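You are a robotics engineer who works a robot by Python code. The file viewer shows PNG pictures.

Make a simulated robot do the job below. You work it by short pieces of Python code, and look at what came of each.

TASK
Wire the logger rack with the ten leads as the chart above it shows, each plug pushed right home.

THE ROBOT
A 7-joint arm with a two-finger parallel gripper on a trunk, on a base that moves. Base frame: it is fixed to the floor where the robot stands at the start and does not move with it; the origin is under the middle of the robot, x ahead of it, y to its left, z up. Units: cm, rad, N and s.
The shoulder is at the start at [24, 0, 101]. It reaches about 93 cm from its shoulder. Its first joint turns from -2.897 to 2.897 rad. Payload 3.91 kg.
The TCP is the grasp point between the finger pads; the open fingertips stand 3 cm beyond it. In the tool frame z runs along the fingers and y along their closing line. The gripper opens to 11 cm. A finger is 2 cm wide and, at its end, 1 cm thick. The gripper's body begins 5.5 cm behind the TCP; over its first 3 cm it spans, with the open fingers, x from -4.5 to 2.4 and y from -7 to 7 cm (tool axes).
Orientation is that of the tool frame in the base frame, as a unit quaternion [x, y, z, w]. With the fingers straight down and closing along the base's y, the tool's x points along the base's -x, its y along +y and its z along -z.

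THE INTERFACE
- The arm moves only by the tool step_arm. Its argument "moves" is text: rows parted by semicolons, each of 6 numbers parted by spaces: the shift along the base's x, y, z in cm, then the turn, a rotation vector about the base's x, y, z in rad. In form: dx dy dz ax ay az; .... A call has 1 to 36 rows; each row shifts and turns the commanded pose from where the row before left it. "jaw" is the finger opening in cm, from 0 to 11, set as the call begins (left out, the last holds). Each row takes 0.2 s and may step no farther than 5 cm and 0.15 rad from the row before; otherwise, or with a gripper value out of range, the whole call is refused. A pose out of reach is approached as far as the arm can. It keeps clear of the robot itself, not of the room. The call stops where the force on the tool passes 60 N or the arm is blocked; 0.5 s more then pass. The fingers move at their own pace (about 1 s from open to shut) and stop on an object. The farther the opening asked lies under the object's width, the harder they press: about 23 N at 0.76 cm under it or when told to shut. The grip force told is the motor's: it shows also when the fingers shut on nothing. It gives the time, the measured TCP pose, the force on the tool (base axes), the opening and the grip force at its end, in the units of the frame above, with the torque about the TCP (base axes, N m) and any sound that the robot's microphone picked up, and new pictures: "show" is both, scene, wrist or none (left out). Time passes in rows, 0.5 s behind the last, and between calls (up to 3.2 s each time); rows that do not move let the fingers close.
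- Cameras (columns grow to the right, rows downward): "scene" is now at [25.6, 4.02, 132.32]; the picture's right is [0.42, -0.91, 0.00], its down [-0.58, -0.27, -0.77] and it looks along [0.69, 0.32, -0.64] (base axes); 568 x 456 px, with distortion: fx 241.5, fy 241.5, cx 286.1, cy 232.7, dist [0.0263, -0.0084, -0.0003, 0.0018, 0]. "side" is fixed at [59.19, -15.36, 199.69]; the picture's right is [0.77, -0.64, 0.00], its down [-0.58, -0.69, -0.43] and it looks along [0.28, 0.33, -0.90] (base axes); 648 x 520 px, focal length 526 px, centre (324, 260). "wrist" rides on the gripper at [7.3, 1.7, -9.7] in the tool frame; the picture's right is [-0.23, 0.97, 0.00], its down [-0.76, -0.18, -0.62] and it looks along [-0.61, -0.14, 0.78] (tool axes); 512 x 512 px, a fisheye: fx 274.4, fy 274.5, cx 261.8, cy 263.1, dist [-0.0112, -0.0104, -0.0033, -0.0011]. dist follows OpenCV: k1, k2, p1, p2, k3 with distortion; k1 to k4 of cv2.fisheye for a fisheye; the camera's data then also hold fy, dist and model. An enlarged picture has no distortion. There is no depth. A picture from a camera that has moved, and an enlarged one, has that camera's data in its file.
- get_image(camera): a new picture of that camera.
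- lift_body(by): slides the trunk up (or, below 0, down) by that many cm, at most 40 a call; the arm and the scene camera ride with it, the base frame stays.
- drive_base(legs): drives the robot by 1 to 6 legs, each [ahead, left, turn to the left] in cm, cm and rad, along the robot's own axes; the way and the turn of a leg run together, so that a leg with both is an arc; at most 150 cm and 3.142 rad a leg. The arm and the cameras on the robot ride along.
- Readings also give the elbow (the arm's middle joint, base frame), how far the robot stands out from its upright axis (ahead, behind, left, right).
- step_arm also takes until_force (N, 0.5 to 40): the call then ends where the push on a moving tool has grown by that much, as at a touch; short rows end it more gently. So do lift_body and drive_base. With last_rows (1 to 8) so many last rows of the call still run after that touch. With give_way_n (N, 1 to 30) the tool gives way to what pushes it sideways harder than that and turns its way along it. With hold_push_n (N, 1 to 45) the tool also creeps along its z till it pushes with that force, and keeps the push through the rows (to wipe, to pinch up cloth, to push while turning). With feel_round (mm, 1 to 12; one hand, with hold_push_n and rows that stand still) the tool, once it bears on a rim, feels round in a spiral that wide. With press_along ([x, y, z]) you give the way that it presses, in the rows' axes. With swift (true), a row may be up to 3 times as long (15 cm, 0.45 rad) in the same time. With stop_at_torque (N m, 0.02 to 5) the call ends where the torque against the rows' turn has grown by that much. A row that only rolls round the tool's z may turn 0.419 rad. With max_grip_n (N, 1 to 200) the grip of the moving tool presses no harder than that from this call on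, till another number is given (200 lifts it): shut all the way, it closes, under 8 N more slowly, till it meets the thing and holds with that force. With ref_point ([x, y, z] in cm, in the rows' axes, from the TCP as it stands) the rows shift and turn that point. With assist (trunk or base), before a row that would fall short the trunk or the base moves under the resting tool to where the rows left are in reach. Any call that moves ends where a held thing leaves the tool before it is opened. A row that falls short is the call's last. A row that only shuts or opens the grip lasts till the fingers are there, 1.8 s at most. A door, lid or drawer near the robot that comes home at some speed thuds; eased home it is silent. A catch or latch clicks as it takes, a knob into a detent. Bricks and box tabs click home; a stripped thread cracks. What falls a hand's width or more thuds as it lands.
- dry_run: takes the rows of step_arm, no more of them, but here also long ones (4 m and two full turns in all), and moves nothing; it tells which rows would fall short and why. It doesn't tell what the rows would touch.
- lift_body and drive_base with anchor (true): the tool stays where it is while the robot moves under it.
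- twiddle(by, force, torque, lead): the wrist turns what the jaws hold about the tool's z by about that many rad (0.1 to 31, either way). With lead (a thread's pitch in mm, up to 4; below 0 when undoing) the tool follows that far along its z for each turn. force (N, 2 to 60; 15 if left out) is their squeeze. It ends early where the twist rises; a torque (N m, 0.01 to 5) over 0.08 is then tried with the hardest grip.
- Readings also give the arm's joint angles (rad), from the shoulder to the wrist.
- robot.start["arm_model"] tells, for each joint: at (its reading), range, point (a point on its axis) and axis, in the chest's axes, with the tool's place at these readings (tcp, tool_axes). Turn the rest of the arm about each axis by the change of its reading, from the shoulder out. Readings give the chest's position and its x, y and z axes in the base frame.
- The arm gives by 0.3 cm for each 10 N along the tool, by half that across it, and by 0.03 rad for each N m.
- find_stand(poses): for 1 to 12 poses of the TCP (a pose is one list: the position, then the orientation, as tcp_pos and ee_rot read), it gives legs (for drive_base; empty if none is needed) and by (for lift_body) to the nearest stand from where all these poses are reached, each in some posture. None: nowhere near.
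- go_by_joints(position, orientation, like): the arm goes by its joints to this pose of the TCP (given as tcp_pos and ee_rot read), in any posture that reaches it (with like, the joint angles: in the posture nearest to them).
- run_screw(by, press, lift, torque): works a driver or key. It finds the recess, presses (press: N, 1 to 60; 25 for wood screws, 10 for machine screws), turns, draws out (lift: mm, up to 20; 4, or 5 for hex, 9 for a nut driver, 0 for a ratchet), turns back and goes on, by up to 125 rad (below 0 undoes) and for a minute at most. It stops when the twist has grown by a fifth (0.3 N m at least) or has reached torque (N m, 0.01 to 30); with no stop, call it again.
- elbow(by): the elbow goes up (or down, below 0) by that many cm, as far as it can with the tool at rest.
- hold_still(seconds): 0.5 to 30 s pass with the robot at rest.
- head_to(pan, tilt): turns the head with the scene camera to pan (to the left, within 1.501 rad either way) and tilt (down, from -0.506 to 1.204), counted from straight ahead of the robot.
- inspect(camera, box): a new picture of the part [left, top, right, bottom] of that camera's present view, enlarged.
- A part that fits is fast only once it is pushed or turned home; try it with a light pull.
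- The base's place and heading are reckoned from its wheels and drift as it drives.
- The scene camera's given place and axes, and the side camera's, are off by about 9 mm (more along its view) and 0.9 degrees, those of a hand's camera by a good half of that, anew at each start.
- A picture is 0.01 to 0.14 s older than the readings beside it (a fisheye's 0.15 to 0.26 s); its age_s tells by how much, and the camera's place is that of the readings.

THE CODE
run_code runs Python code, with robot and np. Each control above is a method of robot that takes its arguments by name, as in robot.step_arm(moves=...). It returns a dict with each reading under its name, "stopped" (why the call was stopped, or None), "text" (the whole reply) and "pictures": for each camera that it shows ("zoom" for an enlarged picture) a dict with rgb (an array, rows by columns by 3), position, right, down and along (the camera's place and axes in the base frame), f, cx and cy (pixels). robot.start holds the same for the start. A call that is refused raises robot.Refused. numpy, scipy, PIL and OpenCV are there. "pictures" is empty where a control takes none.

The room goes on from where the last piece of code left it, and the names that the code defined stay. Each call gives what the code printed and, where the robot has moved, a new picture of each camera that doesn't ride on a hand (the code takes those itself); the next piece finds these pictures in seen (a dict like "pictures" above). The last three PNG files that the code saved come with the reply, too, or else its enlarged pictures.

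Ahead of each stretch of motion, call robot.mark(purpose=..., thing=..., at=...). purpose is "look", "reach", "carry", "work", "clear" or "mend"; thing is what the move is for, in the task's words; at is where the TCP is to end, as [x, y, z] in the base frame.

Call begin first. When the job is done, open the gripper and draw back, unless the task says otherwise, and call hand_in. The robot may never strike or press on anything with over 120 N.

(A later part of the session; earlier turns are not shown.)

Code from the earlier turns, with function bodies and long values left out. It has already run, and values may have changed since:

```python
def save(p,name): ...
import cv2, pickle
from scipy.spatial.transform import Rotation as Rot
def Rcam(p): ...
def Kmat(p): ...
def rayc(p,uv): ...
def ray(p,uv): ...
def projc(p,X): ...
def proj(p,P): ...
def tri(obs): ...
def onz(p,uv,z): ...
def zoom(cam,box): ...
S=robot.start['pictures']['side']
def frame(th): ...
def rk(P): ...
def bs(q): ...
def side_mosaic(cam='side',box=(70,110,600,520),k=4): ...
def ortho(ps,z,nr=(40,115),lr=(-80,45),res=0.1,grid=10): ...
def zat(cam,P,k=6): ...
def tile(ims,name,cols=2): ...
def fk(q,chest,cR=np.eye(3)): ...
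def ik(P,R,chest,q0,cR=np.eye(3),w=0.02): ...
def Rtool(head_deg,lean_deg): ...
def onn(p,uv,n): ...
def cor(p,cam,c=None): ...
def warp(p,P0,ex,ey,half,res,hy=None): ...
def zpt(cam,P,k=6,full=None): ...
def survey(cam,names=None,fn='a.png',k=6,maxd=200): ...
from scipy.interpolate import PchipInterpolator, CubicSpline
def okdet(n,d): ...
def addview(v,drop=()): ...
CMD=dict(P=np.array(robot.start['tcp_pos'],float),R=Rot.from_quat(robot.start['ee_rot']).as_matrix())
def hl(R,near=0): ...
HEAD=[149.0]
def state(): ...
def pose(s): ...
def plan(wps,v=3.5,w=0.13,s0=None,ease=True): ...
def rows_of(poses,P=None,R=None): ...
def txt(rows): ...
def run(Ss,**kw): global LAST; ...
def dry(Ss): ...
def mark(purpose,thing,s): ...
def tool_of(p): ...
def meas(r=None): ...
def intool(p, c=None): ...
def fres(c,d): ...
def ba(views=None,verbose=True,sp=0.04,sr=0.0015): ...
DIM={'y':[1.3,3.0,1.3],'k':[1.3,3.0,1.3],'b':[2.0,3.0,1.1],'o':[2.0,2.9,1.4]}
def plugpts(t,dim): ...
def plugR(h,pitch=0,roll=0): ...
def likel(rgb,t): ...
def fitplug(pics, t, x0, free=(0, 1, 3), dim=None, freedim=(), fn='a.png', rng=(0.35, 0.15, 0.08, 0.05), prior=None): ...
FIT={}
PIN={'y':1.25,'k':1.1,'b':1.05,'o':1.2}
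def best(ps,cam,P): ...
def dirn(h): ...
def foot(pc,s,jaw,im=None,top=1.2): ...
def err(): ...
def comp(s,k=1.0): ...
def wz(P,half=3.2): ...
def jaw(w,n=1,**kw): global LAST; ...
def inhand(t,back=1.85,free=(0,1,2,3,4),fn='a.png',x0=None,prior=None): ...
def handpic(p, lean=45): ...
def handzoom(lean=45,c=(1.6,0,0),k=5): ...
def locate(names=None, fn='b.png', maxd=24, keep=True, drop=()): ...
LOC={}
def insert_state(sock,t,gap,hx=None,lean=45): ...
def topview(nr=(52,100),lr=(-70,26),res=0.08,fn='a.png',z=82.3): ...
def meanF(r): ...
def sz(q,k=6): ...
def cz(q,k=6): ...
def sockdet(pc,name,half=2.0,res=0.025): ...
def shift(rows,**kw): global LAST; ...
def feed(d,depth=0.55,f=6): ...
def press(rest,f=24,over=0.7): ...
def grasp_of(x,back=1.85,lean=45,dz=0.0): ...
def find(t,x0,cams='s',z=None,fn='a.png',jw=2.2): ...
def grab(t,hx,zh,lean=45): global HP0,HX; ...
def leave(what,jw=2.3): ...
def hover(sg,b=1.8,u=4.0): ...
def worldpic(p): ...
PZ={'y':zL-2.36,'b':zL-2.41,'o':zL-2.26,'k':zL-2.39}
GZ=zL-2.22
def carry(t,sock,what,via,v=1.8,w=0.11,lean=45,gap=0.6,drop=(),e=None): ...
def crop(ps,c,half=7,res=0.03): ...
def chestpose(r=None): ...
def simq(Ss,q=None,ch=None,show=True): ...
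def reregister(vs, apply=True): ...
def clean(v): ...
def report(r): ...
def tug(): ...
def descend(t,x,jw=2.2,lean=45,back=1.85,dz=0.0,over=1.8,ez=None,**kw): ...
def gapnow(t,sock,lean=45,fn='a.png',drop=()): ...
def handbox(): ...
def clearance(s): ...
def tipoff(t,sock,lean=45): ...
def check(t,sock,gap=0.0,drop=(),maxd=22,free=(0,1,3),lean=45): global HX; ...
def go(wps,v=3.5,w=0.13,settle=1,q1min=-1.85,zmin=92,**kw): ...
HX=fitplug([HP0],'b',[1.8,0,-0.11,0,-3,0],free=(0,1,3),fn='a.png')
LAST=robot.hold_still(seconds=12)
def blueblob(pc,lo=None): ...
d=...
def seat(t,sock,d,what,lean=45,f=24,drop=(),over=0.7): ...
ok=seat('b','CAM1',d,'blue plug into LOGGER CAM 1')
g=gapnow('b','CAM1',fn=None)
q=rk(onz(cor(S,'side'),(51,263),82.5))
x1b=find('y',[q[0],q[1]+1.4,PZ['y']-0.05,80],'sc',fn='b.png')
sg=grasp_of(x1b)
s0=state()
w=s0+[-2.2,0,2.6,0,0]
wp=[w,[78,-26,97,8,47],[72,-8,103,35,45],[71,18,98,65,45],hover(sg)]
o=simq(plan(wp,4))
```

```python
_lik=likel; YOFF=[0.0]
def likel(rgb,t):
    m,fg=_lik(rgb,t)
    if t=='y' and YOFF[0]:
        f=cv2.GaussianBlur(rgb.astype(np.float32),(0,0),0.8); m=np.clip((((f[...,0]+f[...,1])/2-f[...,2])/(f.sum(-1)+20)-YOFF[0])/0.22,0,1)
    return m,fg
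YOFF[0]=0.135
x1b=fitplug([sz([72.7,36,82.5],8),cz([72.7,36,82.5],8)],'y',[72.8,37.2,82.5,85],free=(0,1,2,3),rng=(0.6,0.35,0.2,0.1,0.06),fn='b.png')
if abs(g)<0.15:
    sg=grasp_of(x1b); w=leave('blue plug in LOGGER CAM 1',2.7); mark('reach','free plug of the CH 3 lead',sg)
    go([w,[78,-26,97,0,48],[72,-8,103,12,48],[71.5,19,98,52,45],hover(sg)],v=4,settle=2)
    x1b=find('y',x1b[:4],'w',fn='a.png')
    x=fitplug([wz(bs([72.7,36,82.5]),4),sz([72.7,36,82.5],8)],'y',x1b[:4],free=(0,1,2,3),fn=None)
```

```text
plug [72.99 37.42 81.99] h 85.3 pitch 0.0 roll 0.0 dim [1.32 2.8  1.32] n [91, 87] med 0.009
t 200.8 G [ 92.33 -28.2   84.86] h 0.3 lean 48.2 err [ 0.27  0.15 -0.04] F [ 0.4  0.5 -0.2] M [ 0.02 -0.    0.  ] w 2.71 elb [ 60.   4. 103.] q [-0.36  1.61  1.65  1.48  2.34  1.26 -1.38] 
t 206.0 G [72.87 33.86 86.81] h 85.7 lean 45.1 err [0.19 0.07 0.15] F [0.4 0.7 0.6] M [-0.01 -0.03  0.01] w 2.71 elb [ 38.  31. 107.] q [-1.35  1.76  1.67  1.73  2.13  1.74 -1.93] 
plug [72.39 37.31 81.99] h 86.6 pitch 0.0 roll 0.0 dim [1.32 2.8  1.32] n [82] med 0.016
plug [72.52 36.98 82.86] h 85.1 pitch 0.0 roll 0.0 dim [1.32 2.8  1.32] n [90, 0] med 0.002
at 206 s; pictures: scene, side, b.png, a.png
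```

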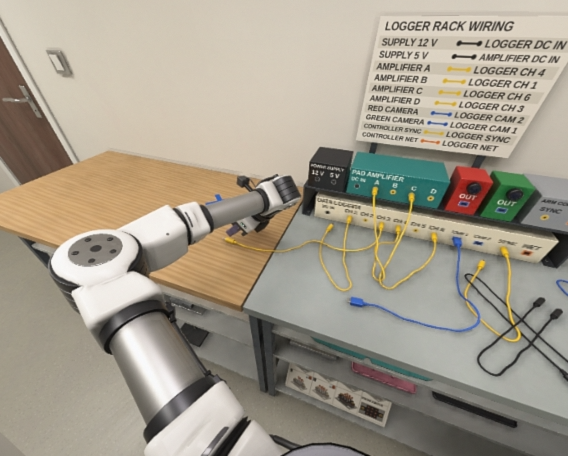

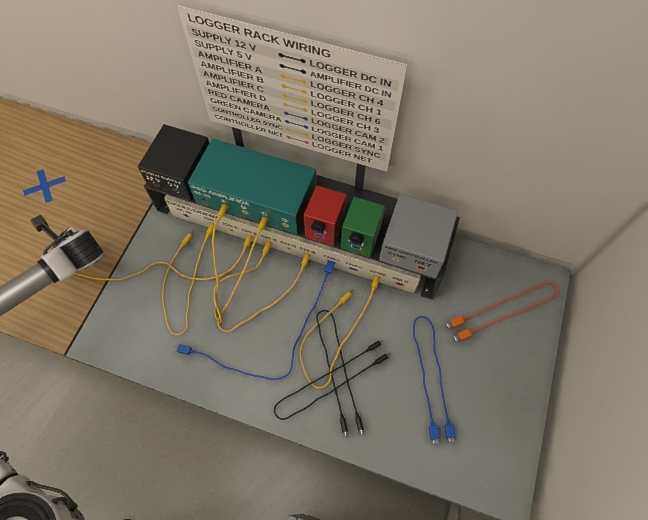

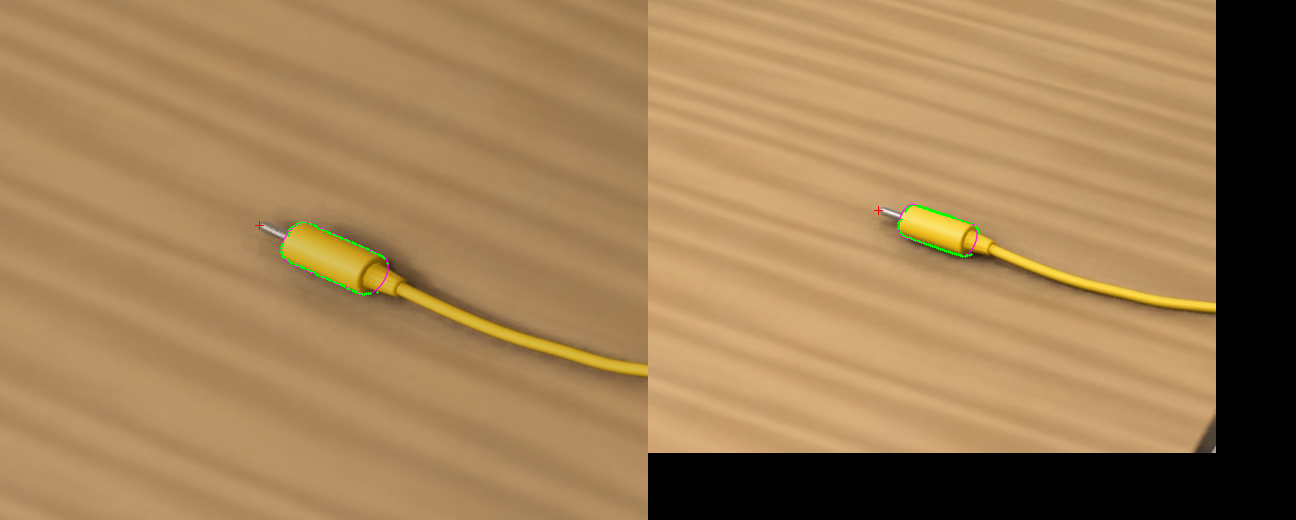

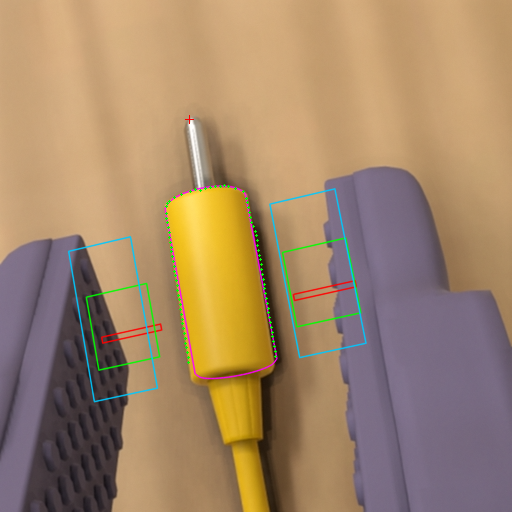

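```python
pw0=wz(bs([72.5,36,82.5]),4)
x1b=fitplug([pw0],'y',[72.5,37.1,82.55,85.3],free=(0,1,3),fn=None)
sg=grasp_of(x1b); e=err(); s=sg-np.r_[e[:3],0,0]
Ss=list(plan([s+np.r_[-0.5*dirn(s[3])[:2],2.0,0,0],s+[0,0,0.5,0,0]],v=0.9,ease=False))+[s+[0,0,z,0,0] for z in np.arange(0.35,-0.6,-0.12)]
def run(Ss,**kw):
    global LAST
    poses=[pose(s) for s in Ss]; done=0
    while poses:
        ch,poses=poses[:36],poses[36:]; P0=CMD['P']
        r=robot.step_arm(moves=txt(rows_of(ch)),**kw); LAST=r
        if r['stopped']:
            if "row's line" in r['stopped']:
                k=int(r['stopped'].split('row ')[1].split(':')[0]); A=ch[k-1][0]; u=A-(ch[k-2][0] if k>1 else P0); u=u/max(np.linalg.norm(u),1e-9)
                CMD['P']=A+u*((meas()[0]-A)@u); CMD['R']=ch[k-1][1]
            else: CMD['P'],CMD['R']=meas()
            HEAD[0]=hl(CMD['R'],Ss[min(done+len(ch),len(Ss))-1][3])[0]; report(r); return r
        CMD['P'],CMD['R']=ch[-1]; done+=len(ch)
    HEAD[0]=Ss[-1][3]; report(r); return r
run(Ss,jaw=2.2,until_force=3)
pw1=wz(bs([72.5,36,82.5]),3); x=fitplug([pw0,pw1],'y',x1b[:4],free=(0,1,2,3),fn=None)
hp=handzoom(k=4.5); hx=fitplug([hp],'y',[1.85,0,-0.05,0,0],free=(0,1,2,3),fn='a.png')
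```

```text
plug [72.47 37.09 82.55] h 85.5 pitch 0.0 roll 0.0 dim [1.32 2.8  1.32] n [89] med 0.010
t 209.4 G [72.27 35.33 82.61] h 85.8 lean 45.1 err [0.12 0.16 0.  ] F [0.3 0.1 0.7] M [-0.03  0.01 -0.01] w 2.21 elb [ 38.  31. 105.] q [-1.37  1.71  1.73  1.73  2.19  1.69 -1.95] STOP stopped in row 11: the force on the tool changed by as much as was asked; the commanded pose now lies on the row's line, as far along as the tool got
plug [72.52 36.85 82.86] h 85.0 pitch 0.0 roll 0.0 dim [1.32 2.8  1.32] n [69, 28] med 0.002
plug [ 1.55 -0.2   0.2 ] h -0.9 pitch 0.0 roll 0.0 dim [1.32 2.8  1.32] n [77] med 0.003
at 209 s; pictures: scene, side, a.png
```

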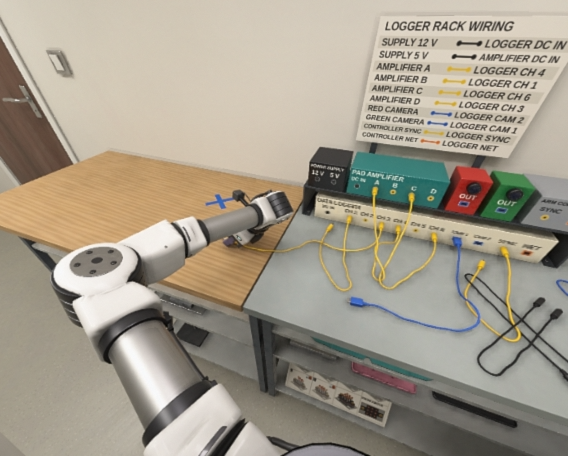

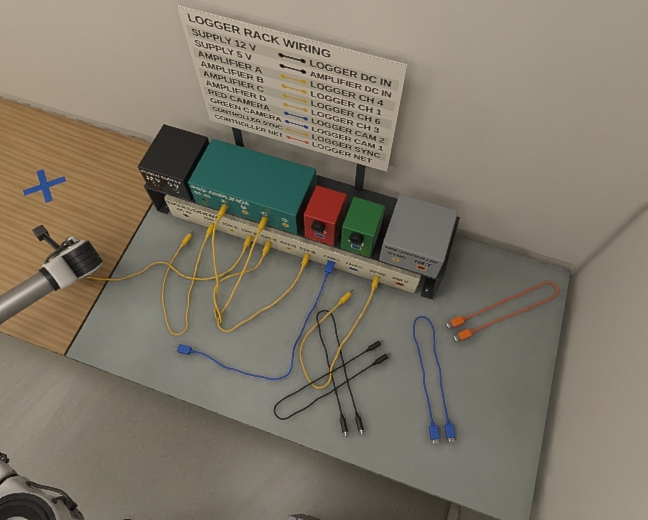

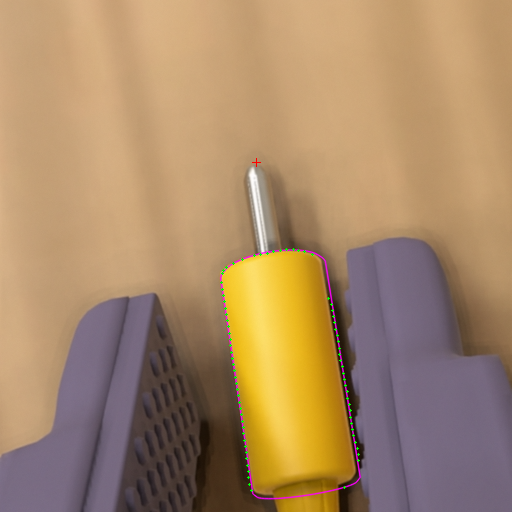

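```python
hx=fitplug([hp],'y',[1.65,-0.17,-0.05,0,0],free=(0,1,3),fn=None)
h=state()[3]; dv=(hx[0]-1.85)*dirn(h)+hx[1]*dirn(h+90)+[0,0,0.06]
shift([dv]+[[0,0,0]]*4,jaw=0); print(meanF(LAST))
HP0=handzoom(); HX=fitplug([HP0],'y',[1.85,0,-0.09,0,0],free=(0,1,3),fn=None); YOFF[0]=0
d=carry('y','D','yellow lead from CH 3 to AMPLIFIER D',lambda a,b:[[72.3,33,89,78,45],[72.5,16,101,42,46],[75,-5,104,10,47],[83,-15,100.5,0,45],[87.5,-17,97,0,45]],v=3.2,e=[0.2,0.22,0.08])
tile([cz([80,-4,88],2.5),sz([80,-4,86],3)],'c.png')
```

```text
plug [ 1.64 -0.15 -0.05] h -0.2 pitch 0.0 roll 0.0 dim [1.32 2.8  1.32] n [87] med 0.010
t 210.5 G [72.45 35.29 82.56] h 85.7 lean 45.0 err [ 0.17  0.34 -0.11] F [ 0.4  1.2 -0.5] M [-0.02  0.   -0.02] w 1.13 elb [ 38.  31. 105.] q [-1.37  1.71  1.73  1.73  2.19  1.69 -1.95] 
[0.202 0.007 0.15 ]
plug [ 1.8  -0.   -0.09] h -0.4 pitch 0.0 roll 0.0 dim [1.32 2.8  1.32] n [50] med 0.005
t 215.9 G [ 90.72 -17.23  96.39] h 0.3 lean 45.1 err [0.26 0.1  0.03] F [-0.1  0.2  0.3] M [-0.04 -0.01  0.  ] w 1.13 elb [ 56.  13. 110.] q [-0.64  1.82  1.49  1.63  2.04  1.3  -1.18] 
plug [ 1.8   0.01 -0.09] h 0.0 pitch 0.0 roll 0.0 dim [1.32 2.8  1.32] n [47] med 0.008
located [ 90.65 -17.19  96.35   0.23  45.09] shift [-0.07  0.03 -0.04] {'B': 0.002, 'D': 0.004, 'RED': 0.003}
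tip to go [0.6  0.03 0.08] axis yaw 0.7 pitch 0.1
at 216 s; pictures: scene, side, a.png, b.png, c.png
```

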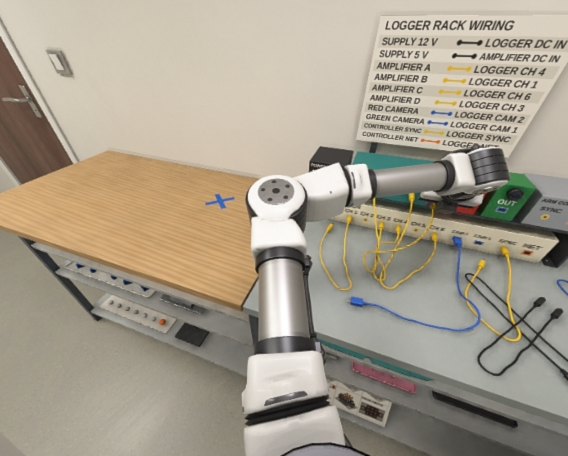

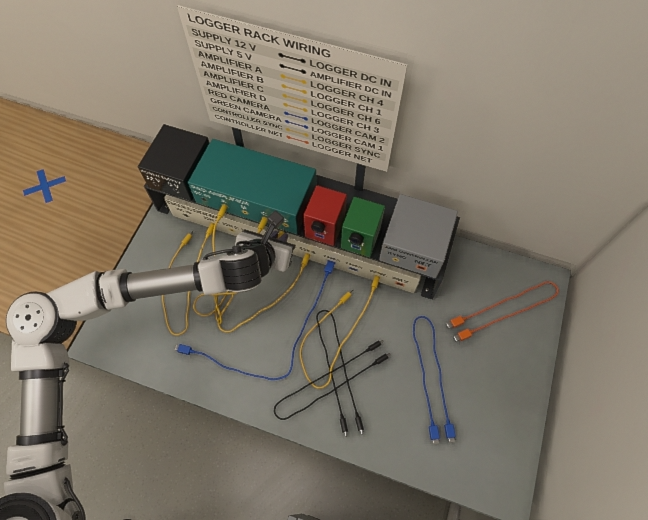

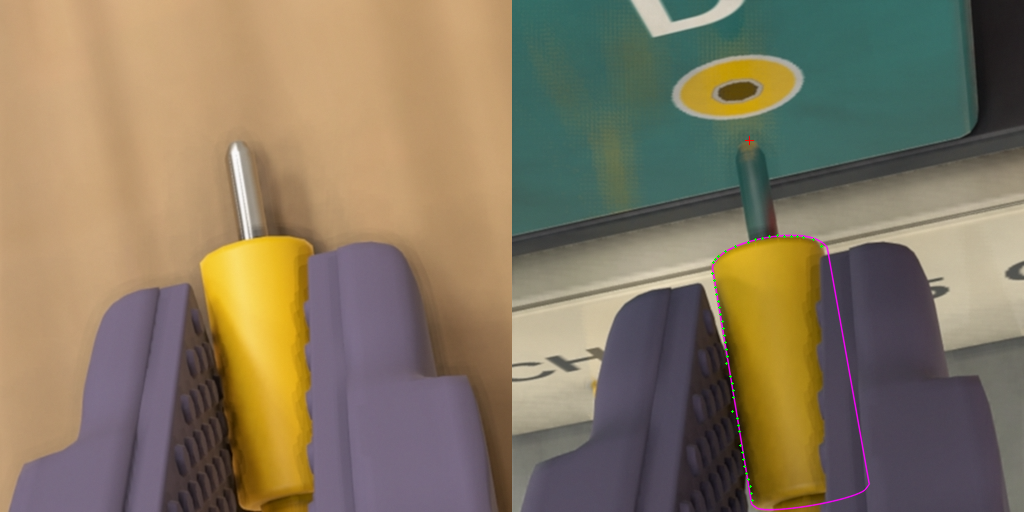

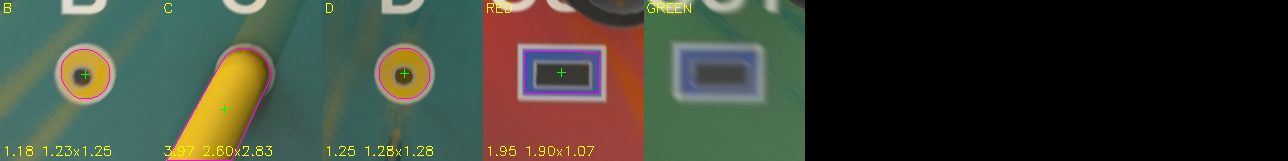

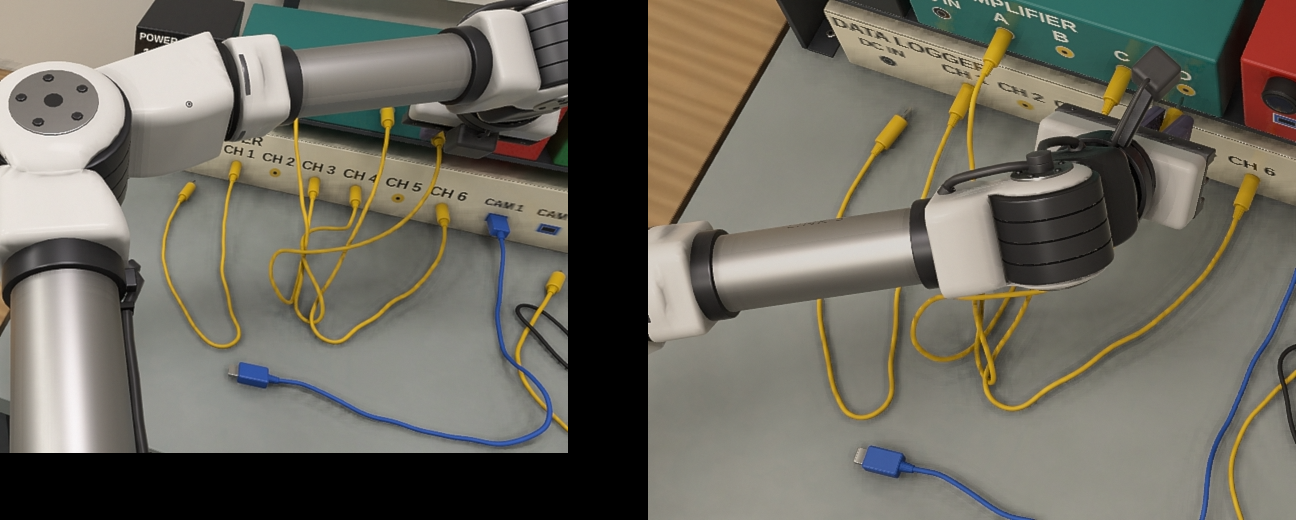

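```python
def tug():
    for k in range(2):
        F=(meanF(LAST) if 'mean force' in LAST['text'] else rk(np.array(LAST['contact_force'])))[0]; a=-F*0.037+0.16
        n=max(2,int(np.ceil(a/0.3))); r=shift([[-a/n,0,0]]*n+[[0,0,0]]*3); print('pull',meanF(r))
        if meanF(r)[0]>1.2: break
    return r
ok=seat('y','D',d,'yellow plug into AMPLIFIER D'); print(ok)
x2a=find('y',[91,8,PZ['y'],-14],'s',fn='b.png')
if ok:
    sg=grasp_of(x2a); clearance(sg); w=leave('yellow plug in AMPLIFIER D',2.2); mark('reach','free plug of the CH 1 lead',sg)
    go([w,[86.5,-9,101,-2,45],[85.5,5,100,-8,45],[86,9.2,94,-12,45],hover(sg)],v=3.4,settle=2)
    x2a=find('y',x2a[:4],'w',fn='b.png'); locate(fn=None)
```

```text
t 217.7 G [ 91.65 -17.25  96.39] h 0.2 lean 44.9 err [ 0.06  0.06 -0.05] F [-2.6 -0.6 -1.2] M [ 0.01  0.02 -0.05] w 1.13 elb [ 56.  12. 110.] q [-0.62  1.81  1.49  1.59  2.03  1.29 -1.16] 
t 219.6 G [ 92.58 -17.28  96.57] h 0.1 lean 44.0 err [-0.54  0.03  0.15] F [-23.5   2.9  -1.6] M [0.1  0.48 0.02] w 1.13 elb [ 56.  12. 109.] q [-0.6   1.81  1.5   1.53  2.01  1.28 -1.12] 
  > heard: snap
t 221.1 G [ 92.69 -17.25  96.46] h -0.0 lean 45.5 err [0.55 0.08 0.  ] F [ 7.7 -3.2  0.7] M [-0.07 -0.21 -0.17] w 1.13 elb [ 56.  12. 110.] q [-0.62  1.81  1.49  1.56  2.04  1.27 -1.14] 
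pull [ 7.694 -3.853  0.38 ]
plug [ 1.83  0.01 -0.09] h 0.2 pitch 0.0 roll 0.0 dim [1.32 2.8  1.32] n [53] med 0.005
located [ 92.69 -17.25  96.46  -0.01  45.47] shift [-0. -0. -0.] {}
gap -0.06 plug off socket l,z: -0.09 0.04
True
plug [90.95  7.95 82.53] h -11.6 pitch 0.0 roll 0.0 dim [1.32 2.8  1.32] n [95] med 0.008
h -12 lean 45 nearest [[90.9, 10.1, 83.5], [90.1, 6.0, 83.5], [89.6, 10.4, 82.1]] lowest body z 86.7
t 222.3 G [ 92.51 -17.23  96.44] h -0.0 lean 45.4 err [ 0.37  0.1  -0.02] F [0.6 0.4 0.1] M [0.01 0.02 0.  ] w 2.24 elb [ 56.  12. 110.] q [-0.62  1.81  1.49  1.56  2.04  1.27 -1.14] 
t 225.8 G [87.55  8.8  86.65] h -11.2 lean 45.2 err [ 0.17  0.11 -0.02] F [-0.9  0.7 -0.9] M [-0.02 -0.02  0.02] w 2.24 elb [41. 30. 99.] q [-1.27  1.51  1.46  1.81  1.96  0.98 -0.51] 
plug [90.83  7.89 82.53] h -11.4 pitch 0.0 roll 0.0 dim [1.32 2.8  1.32] n [61] med 0.002
located [ 87.7    8.88  86.55 -11.38  45.09] shift [ 0.15  0.08 -0.11] {'12V': 0.008, '5V': 0.008, 'DC': 0.005, 'CH2': 0.003}
at 226 s; pictures: scene, side, a.png, b.png
```

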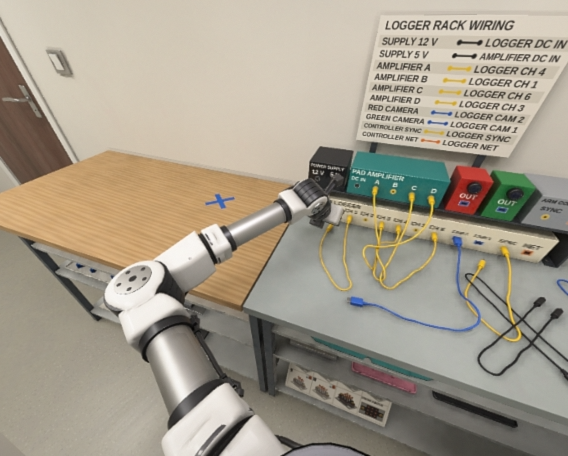

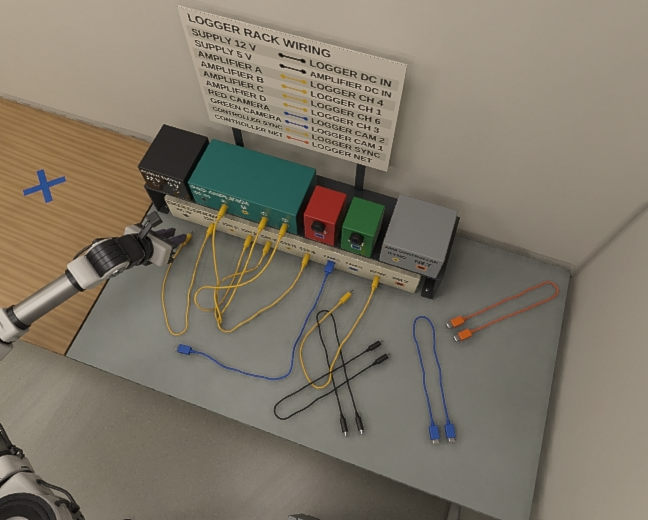

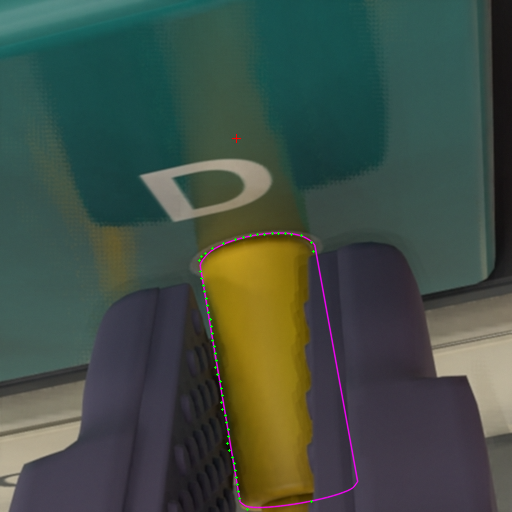

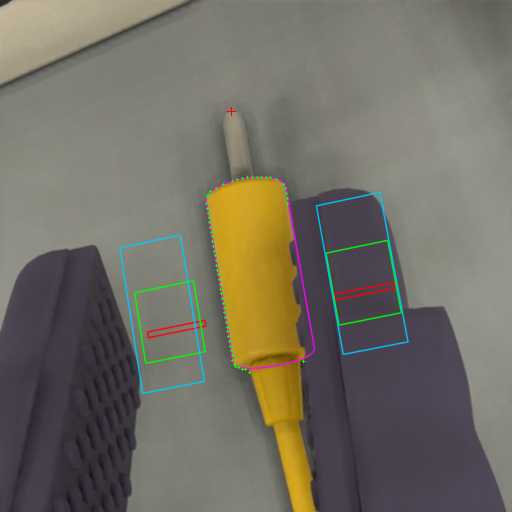

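```python
hx=descend('y',x2a); locate(keep=False,fn=None)
if abs(hx[0]-1.85)<0.22 and abs(hx[1])<0.3 and abs(LOC['s'][2]-GZ)<0.14:
    grab('y',hx,PZ['y']-LOC['s'][2])
    d=carry('y','B','yellow lead from CH 1 to AMPLIFIER B',lambda a,b:[[87.5,8.6,88,-10,45],[84.5,7.5,97,-5,45],[84.5,0,100.5,0,45],[86.5,-6.8,98.2,0,45]],v=2.8,e=[0.2,0.18,0.03])
```

```text
t 227.1 G [89.05  8.3  82.66] h -11.3 lean 45.2 err [ 0.2   0.16 -0.09] F [ 1.3  0.5 -0.2] M [-0.02  0.    0.02] w 2.24 elb [42. 29. 97.] q [-1.24  1.45  1.51  1.76  2.03  0.94 -0.51] 
mean F [-0.311 -0.537 -0.2  ]
plug [ 1.9  -0.09 -0.14] h -0.0 pitch 0.0 roll 0.0 dim [1.32 2.8  1.32] n [75] med 0.004
located [ 89.09   8.42  82.65 -11.32  45.19] shift [ 0.05  0.12 -0.01] {'DC': 0.002, 'CH2': 0.002}
t 227.9 G [89.04  8.3  82.65] h -11.3 lean 45.2 err [ 0.19  0.16 -0.1 ] F [-0.7 -0.   0.2] M [-0.05 -0.01  0.01] w 1.13 elb [42. 29. 97.] q [-1.24  1.45  1.51  1.76  2.03  0.94 -0.51] 
plug [ 1.85 -0.03 -0.13] h -1.3 pitch 0.0 roll 0.0 dim [1.32 2.8  1.32] n [51] med 0.004
t 231.5 G [90.77 -7.43 96.37] h 1.1 lean 45.1 err [ 0.29  0.07 -0.07] F [-0.5 -0.1 -0.3] M [-0.01 -0.02 -0.02] w 1.13 elb [ 52.  20. 108.] q [-0.85  1.76  1.42  1.7   2.03  1.27 -1.05] 
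plug [ 1.84 -0.05 -0.13] h -1.2 pitch 0.0 roll 0.0 dim [1.32 2.8  1.32] n [53] med 0.007
located [90.79 -7.31 96.39  1.17 45.08] shift [0.02 0.11 0.02] {'B': 0.002}
tip to go [ 0.49 -0.02  0.07] axis yaw 0.4 pitch 0.1
at 232 s; pictures: scene, side, a.png, b.png
```

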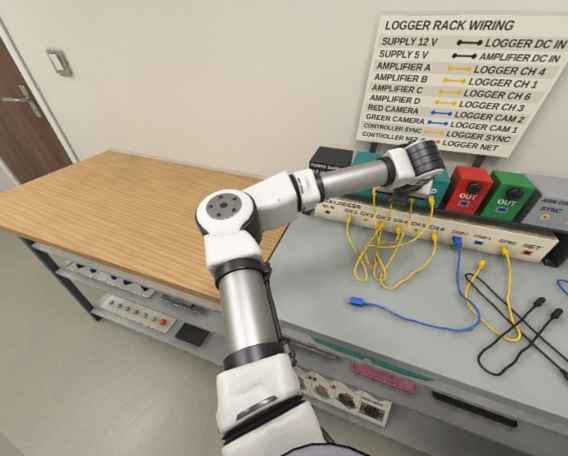

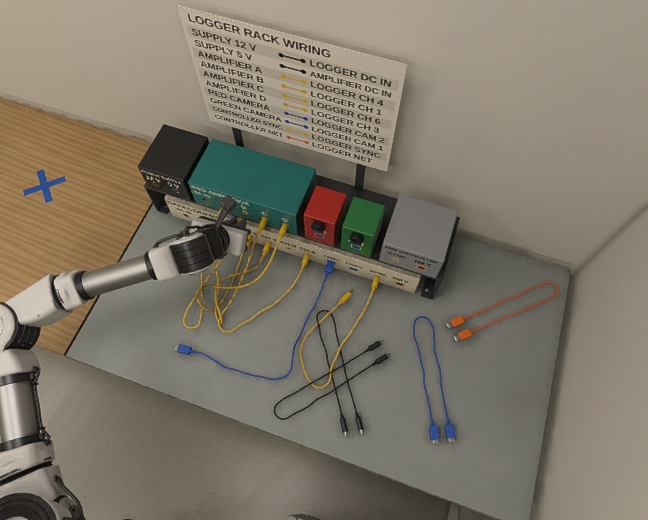

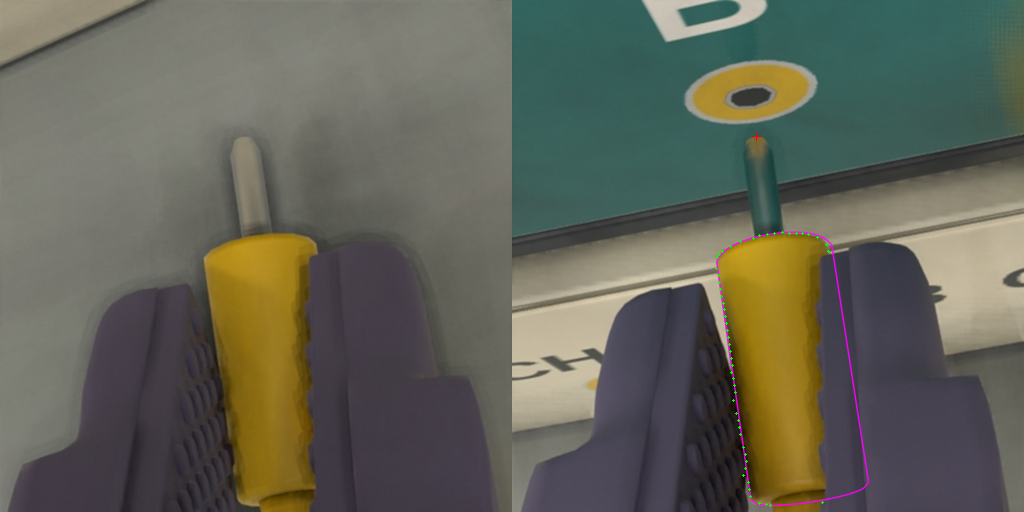

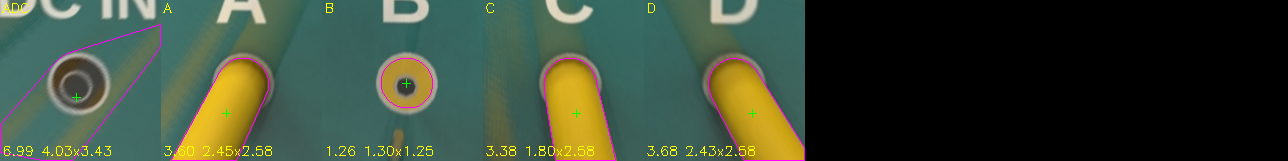

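```python
d[2]=0.10
ok=seat('y','B',d,'yellow plug into AMPLIFIER B'); print(ok)
_lik2=likel; KTH=[72]
def likel(rgb,t):
    m,fg=_lik2(rgb,t)
    if t=='k':
        f=cv2.GaussianBlur(rgb.astype(np.float32),(0,0),0.7); m=np.clip(0.5+(KTH[0]-f.mean(-1))/50,0,1)
        s=f.sum(-1)+20; fg=((f[...,2]-f[...,1])/s>0.035)&((f[...,0]-f[...,1])/s>0.0); fg=cv2.morphologyEx(fg.astype(np.uint8),cv2.MORPH_OPEN,np.ones((5,5)))>0; m=m*(~fg)
    return m,fg
ims=[]
for x0 in ([80.2,-44.9,82.5,-38],[77.7,-47.4,82.5,-40],[59.2,-43.6,82.5,-150]):
    q=np.array(x0[:3])-1.5*dirn(x0[3])
    x=fitplug([sz(q,8)],'k',x0,free=(0,1,3),freedim=(0,1),rng=(0.6,0.4,0.25,0.15,0.08),fn=None); ims+=FIT['ims']
tile([i[130:390,164:484] for i in ims],'b.png',3)
ps1=topview(lr=(-70,26),fn='c.png')
```

```text
t 233.0 G [91.43 -7.4  96.5 ] h 1.2 lean 44.5 err [-0.07  0.1  -0.03] F [-2.9  0.2  0.6] M [-0.02  0.07  0.  ] w 1.13 elb [ 52.  19. 108.] q [-0.83  1.76  1.42  1.66  2.02  1.26 -1.03] 
t 234.8 G [92.53 -7.51 96.56] h 1.1 lean 43.9 err [-0.49 -0.    0.05] F [-22.5   3.3  -1.4] M [0.07 0.43 0.04] w 1.13 elb [ 53.  18. 108.] q [-0.81  1.76  1.43  1.61  2.01  1.26 -1.  ] 
  > heard: snap
t 236.3 G [92.49 -7.44 96.47] h 0.9 lean 45.2 err [ 0.41  0.09 -0.08] F [ 5.7 -2.6 -2.2] M [-0.01 -0.06 -0.08] w 1.12 elb [ 53.  19. 108.] q [-0.82  1.75  1.42  1.64  2.03  1.25 -1.02] 
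pull [ 5.386 -1.405 -1.81 ]
plug [ 1.86 -0.04 -0.13] h -1.0 pitch 0.0 roll 0.0 dim [1.32 2.8  1.32] n [55] med 0.006
located [92.49 -7.44 96.47  0.94 45.19] shift [ 0. -0. -0.] {}
gap 0.17 plug off socket l,z: -0.11 0.01
True
plug [ 79.72 -44.87  82.5 ] h -39.7 pitch 0.0 roll 0.0 dim [1.45 2.79 1.25] n [87] med 0.005
plug [ 77.31 -47.21  82.5 ] h -39.4 pitch 0.0 roll 0.0 dim [1.46 2.79 1.25] n [82] med 0.005
plug [ 59.3  -43.62  82.5 ] h -141.5 pitch 0.0 roll 0.0 dim [0.93 3.18 1.25] n [74] med 0.044
at 236 s; pictures: scene, side, a.png, b.png, c.png
```

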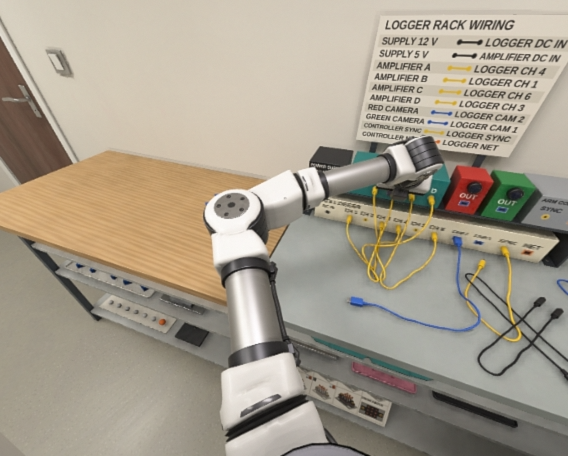

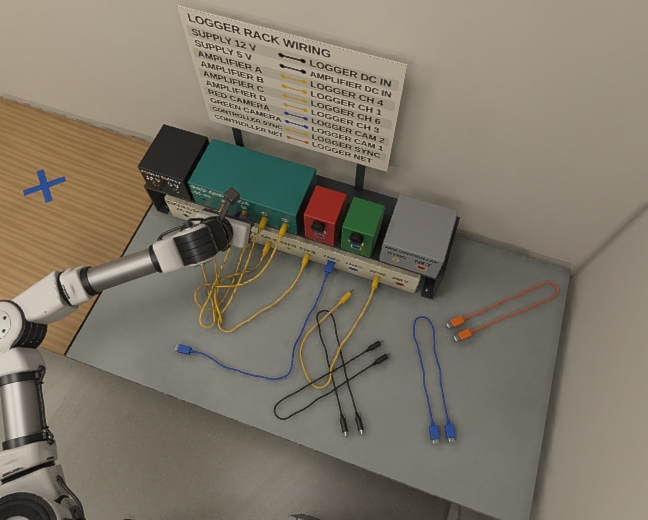

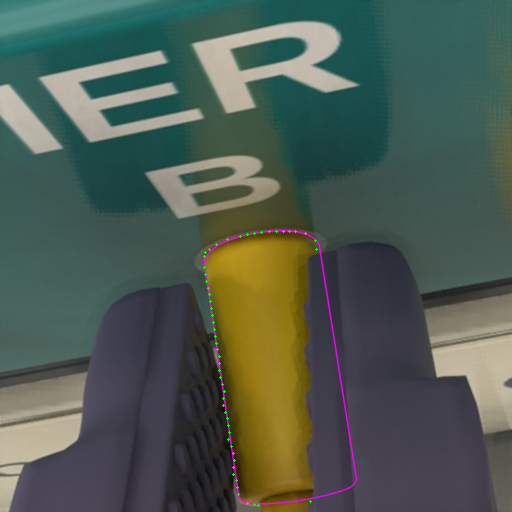

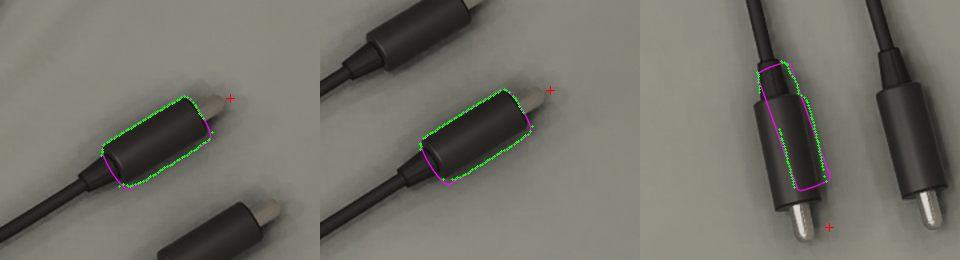

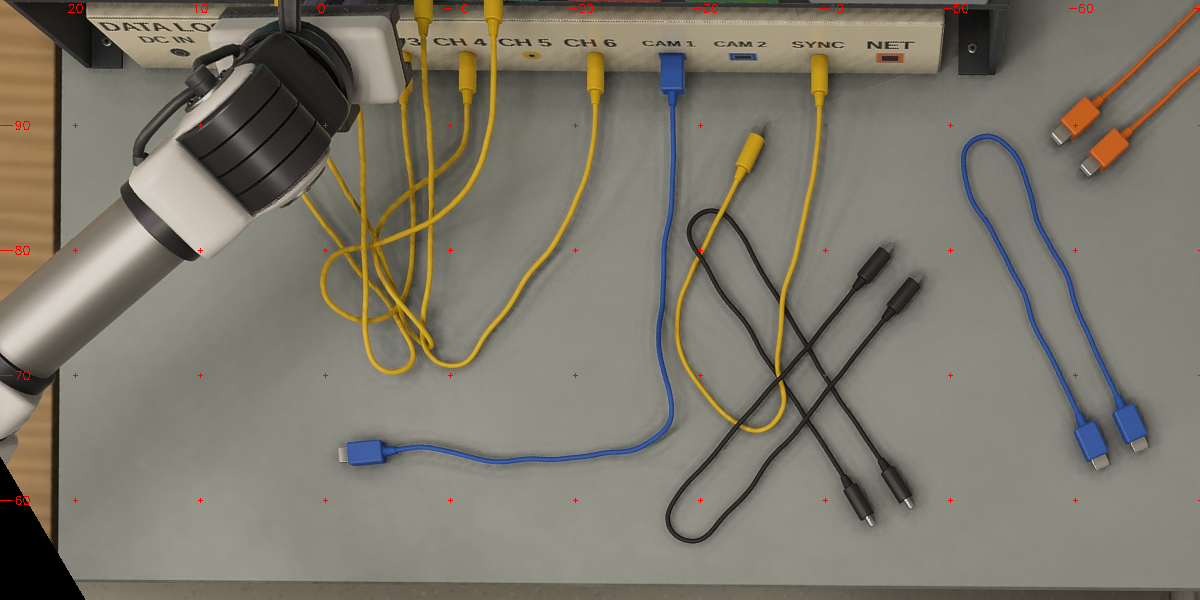

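```python
DIM['k']=[1.42,2.8,1.42]; PIN['k']=1.05; PZ['k']=PZ['y']+0.05
xk=np.array([79.72,-44.87,PZ['k'],-39.7]); sg=grasp_of(xk)
w=leave('yellow plug in AMPLIFIER B',2.3); mark('reach','top black lead, first plug',sg)
go([w,[84,-18,102,-10,45],[78,-36,96,-32,45],hover(sg)],v=3.8,settle=2)
pw=wz(bs([78.5,-44,82.5]),4)
xk=fitplug([pw],'k',xk,free=(0,1,3),freedim=(0,1),rng=(0.5,0.3,0.15,0.08),fn=None); tile([foot(pw,grasp_of(xk),2.3,FIT['ims'][0]),(likel(pw['rgb'],'k')[0][...,None]*np.ones(3)*255).astype(np.uint8)],'a.png'); locate(fn=None,maxd=30)
```

```text
t 237.5 G [92.48 -7.39 96.67] h 1.0 lean 45.1 err [0.41 0.13 0.12] F [ 0.2 -0.3 -0.6] M [0.04 0.01 0.  ] w 2.32 elb [ 52.  19. 108.] q [-0.82  1.75  1.42  1.63  2.03  1.25 -1.01] 
t 241.0 G [ 77.18 -42.47  86.82] h -39.5 lean 44.9 err [0.26 0.06 0.15] F [-0.  -0.6 -0.6] M [ 0.02 -0.01  0.  ] w 2.32 elb [ 60.   4. 103.] q [-0.34  1.64  1.56  1.77  2.14  1.08 -1.  ] 
plug [ 79.79 -44.91  82.58] h -40.0 pitch 0.0 roll 0.0 dim [1.27 2.83 1.42] n [68] med 0.003
located [ 77.22 -42.38  86.72 -39.51  44.95] shift [ 0.04  0.09 -0.1 ] {'SYNCU': 0.014, 'CAM2': 0.011, 'NETL': 0.011}
at 241 s; pictures: scene, side, a.png
```

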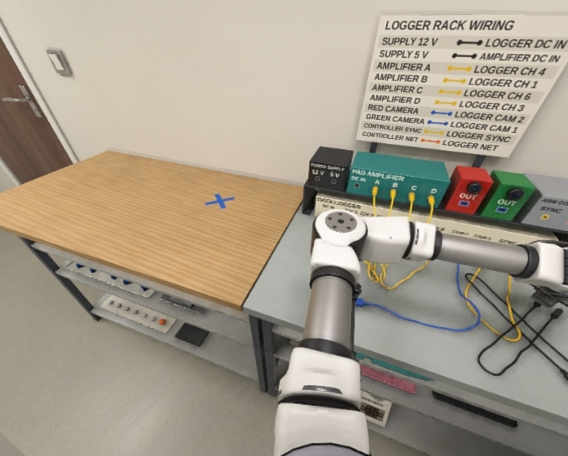

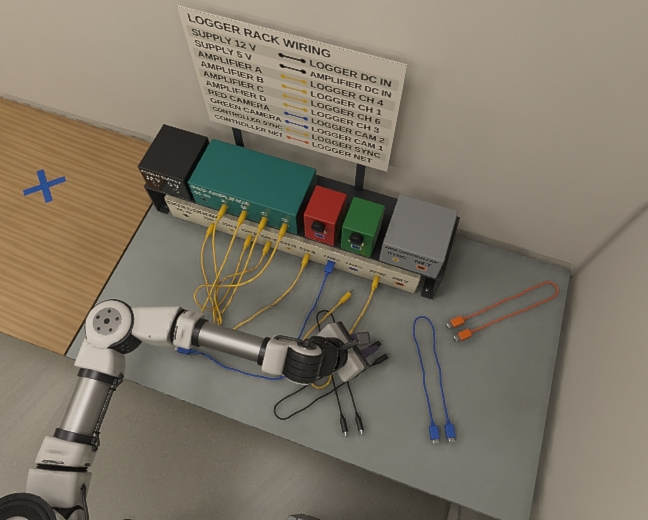

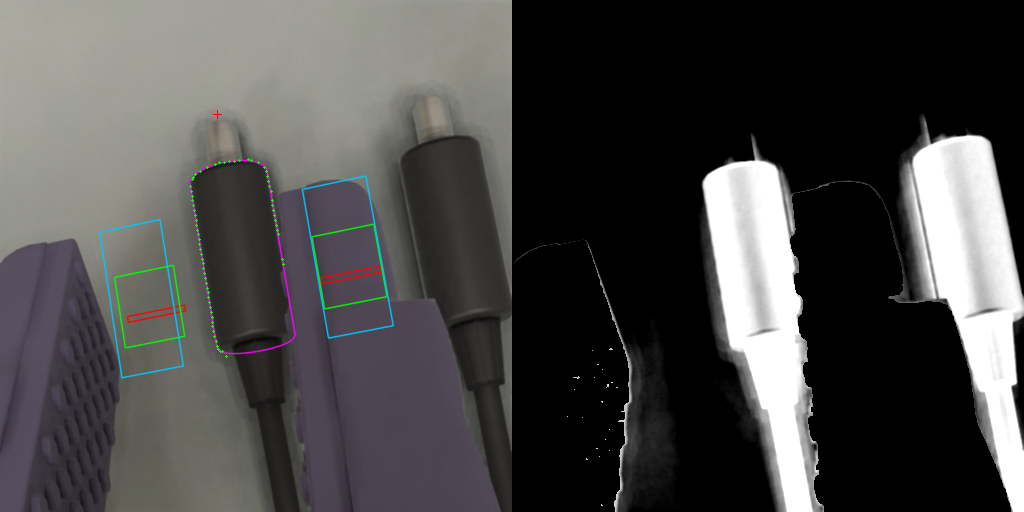

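```python
DIM['k']=[1.29,2.8,1.29]; PZ['k']=PZ['y']; PIN['k']=0.95; KTH[0]=68
xk=fitplug([pw],'k',[xk[0],xk[1],PZ['k'],xk[3]],free=(0,1,3),rng=(0.3,0.15,0.08),fn=None)
hx=descend('k',xk,jw=2.2); i0=FIT['ims'][0]; locate(keep=False,fn=None,maxd=30)
if abs(hx[0]-1.85)<0.22 and abs(hx[1])<0.3 and abs(LOC['s'][2]-GZ)<0.15:
    grab('k',hx,PZ['k']-LOC['s'][2]); tile([i0,FIT['ims'][0]],'a.png')
```

```text
plug [ 79.79 -44.92  82.53] h -39.7 pitch 0.0 roll 0.0 dim [1.29 2.8  1.29] n [67] med 0.005
t 242.5 G [ 78.43 -43.77  82.72] h -39.4 lean 45.0 err [0.31 0.02 0.1 ] F [-0.4 -0.5  0.4] M [ 0.01 -0.01  0.  ] w 2.2 elb [ 60.   2. 101.] q [-0.3   1.58  1.61  1.7   2.21  1.03 -1.  ] 
mean F [ 0.575  0.588 -0.13 ]
plug [ 1.84 -0.08 -0.14] h -1.1 pitch 0.0 roll 0.0 dim [1.29 2.8  1.29] n [46] med 0.005
located [ 78.41 -43.66  82.66 -39.32  44.92] shift [-0.01  0.12 -0.07] {'CAM2': 0.001, 'NETL': 0.004}
t 243.3 G [ 78.43 -43.77  82.72] h -39.4 lean 45.0 err [0.31 0.02 0.1 ] F [ 0.1 -0.5  0. ] M [-0.03 -0.01  0.03] w 1.16 elb [ 60.   2. 101.] q [-0.3   1.58  1.61  1.7   2.21  1.03 -1.  ] 
plug [ 1.83  0.03 -0.13] h -0.1 pitch 0.0 roll 0.0 dim [1.29 2.8  1.29] n [22] med 0.005
at 243 s; pictures: scene, side, a.png
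```

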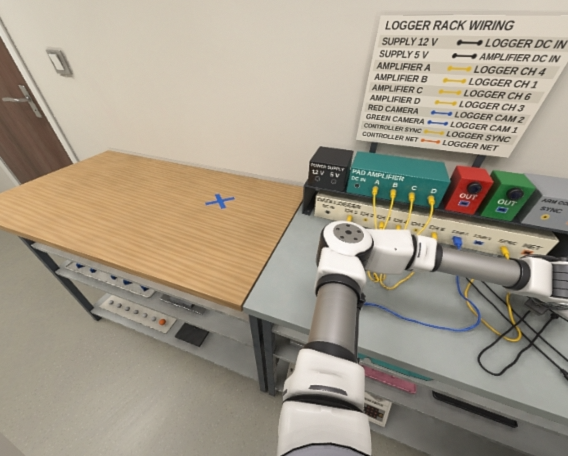

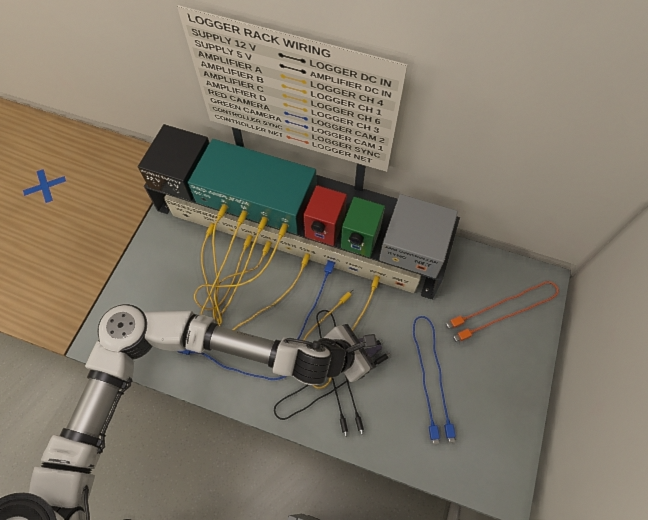

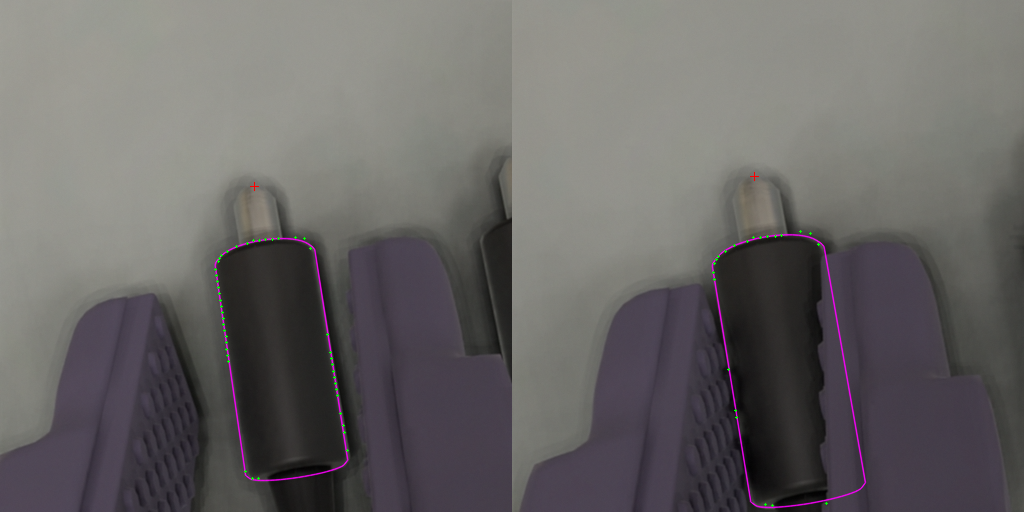

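```python
def plan(wps,v=3.5,w=0.13,s0=None,ease=True,ramp=None):
    W_=np.array([state() if s0 is None else s0]+[list(x) for x in wps],float)
    d=np.maximum(np.linalg.norm(np.diff(W_[:,:3],axis=0),axis=1)/v,np.radians(np.linalg.norm(np.diff(W_[:,3:],axis=0),axis=1))/w)
    t=np.r_[0,np.cumsum(np.maximum(d,1e-3))]; f=PchipInterpolator(t,W_) if len(W_)>2 else (lambda x:W_[0]+np.outer(np.atleast_1d(x)/t[-1],W_[1]-W_[0]))
    tt=np.linspace(0,t[-1],400); Ss=f(tt); Ps=[pose(s) for s in Ss]
    c=np.r_[0,np.cumsum([max(np.linalg.norm(b[0]-a[0])/v,Rot.from_matrix(b[1]@a[1].T).magnitude()/w,1e-9) for a,b in zip(Ps[:-1],Ps[1:])])]
    ramp=ramp or RAMP[0]
    if ramp: sp=np.convolve(np.ones(max(int(np.ceil(c[-1])),ramp)),np.ones(ramp))
    else:
        n=max(int(np.ceil(c[-1]+(1.6 if ease else 0))),1); sp=np.ones(n)
        if ease and n>=4: sp[0]=.5; sp[-1]=.3; sp[-2]=.65
    return f(np.interp(np.cumsum(sp)/sp.sum()*c[-1],c,tt))
RAMP=[None]
def trunk(by,**kw):
    global LAST
    c0=np.array(LAST['chest position']); LAST=robot.lift_body(by=by,**kw)
    if not kw.get('anchor'): CMD['P']=CMD['P']+[0,0,LAST['chest position'][2]-c0[2]]
    report(LAST)
mark('carry','black lead, lifted clear, to LOGGER DC IN',insert_state('DC','k',0.6))
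trunk(14)
go([[78,-45,108,-40,53],[80,-48.5,121,-40,63],[81.3,-50.5,128,-40,68]],v=3.0,settle=1)
tile([sz([76,-42,92],3),sz([76,-45,84],6)],'a.png')
```

```text
t 245.6 G [ 78.46 -43.62  96.56] h -39.5 lean 45.1 err [ 0.34  0.17 -0.1 ] F [ 0.   0.6 -0.1] M [-0.03 -0.02 -0.03] w 1.16 elb [ 60.   2. 115.] q [-0.3   1.58  1.61  1.7   2.21  1.03 -1.  ] 
t 248.6 G [ 81.48 -50.35 128.04] h -39.9 lean 68.3 err [0.17 0.15 0.03] F [-1.2  0.7 -0.9] M [-0.03 -0.01  0.  ] w 1.15 elb [ 58.  -3. 126.] q [-0.17  1.88  1.32  1.46  2.16  1.   -0.92]
at 249 s; pictures: scene, side, a.png
```

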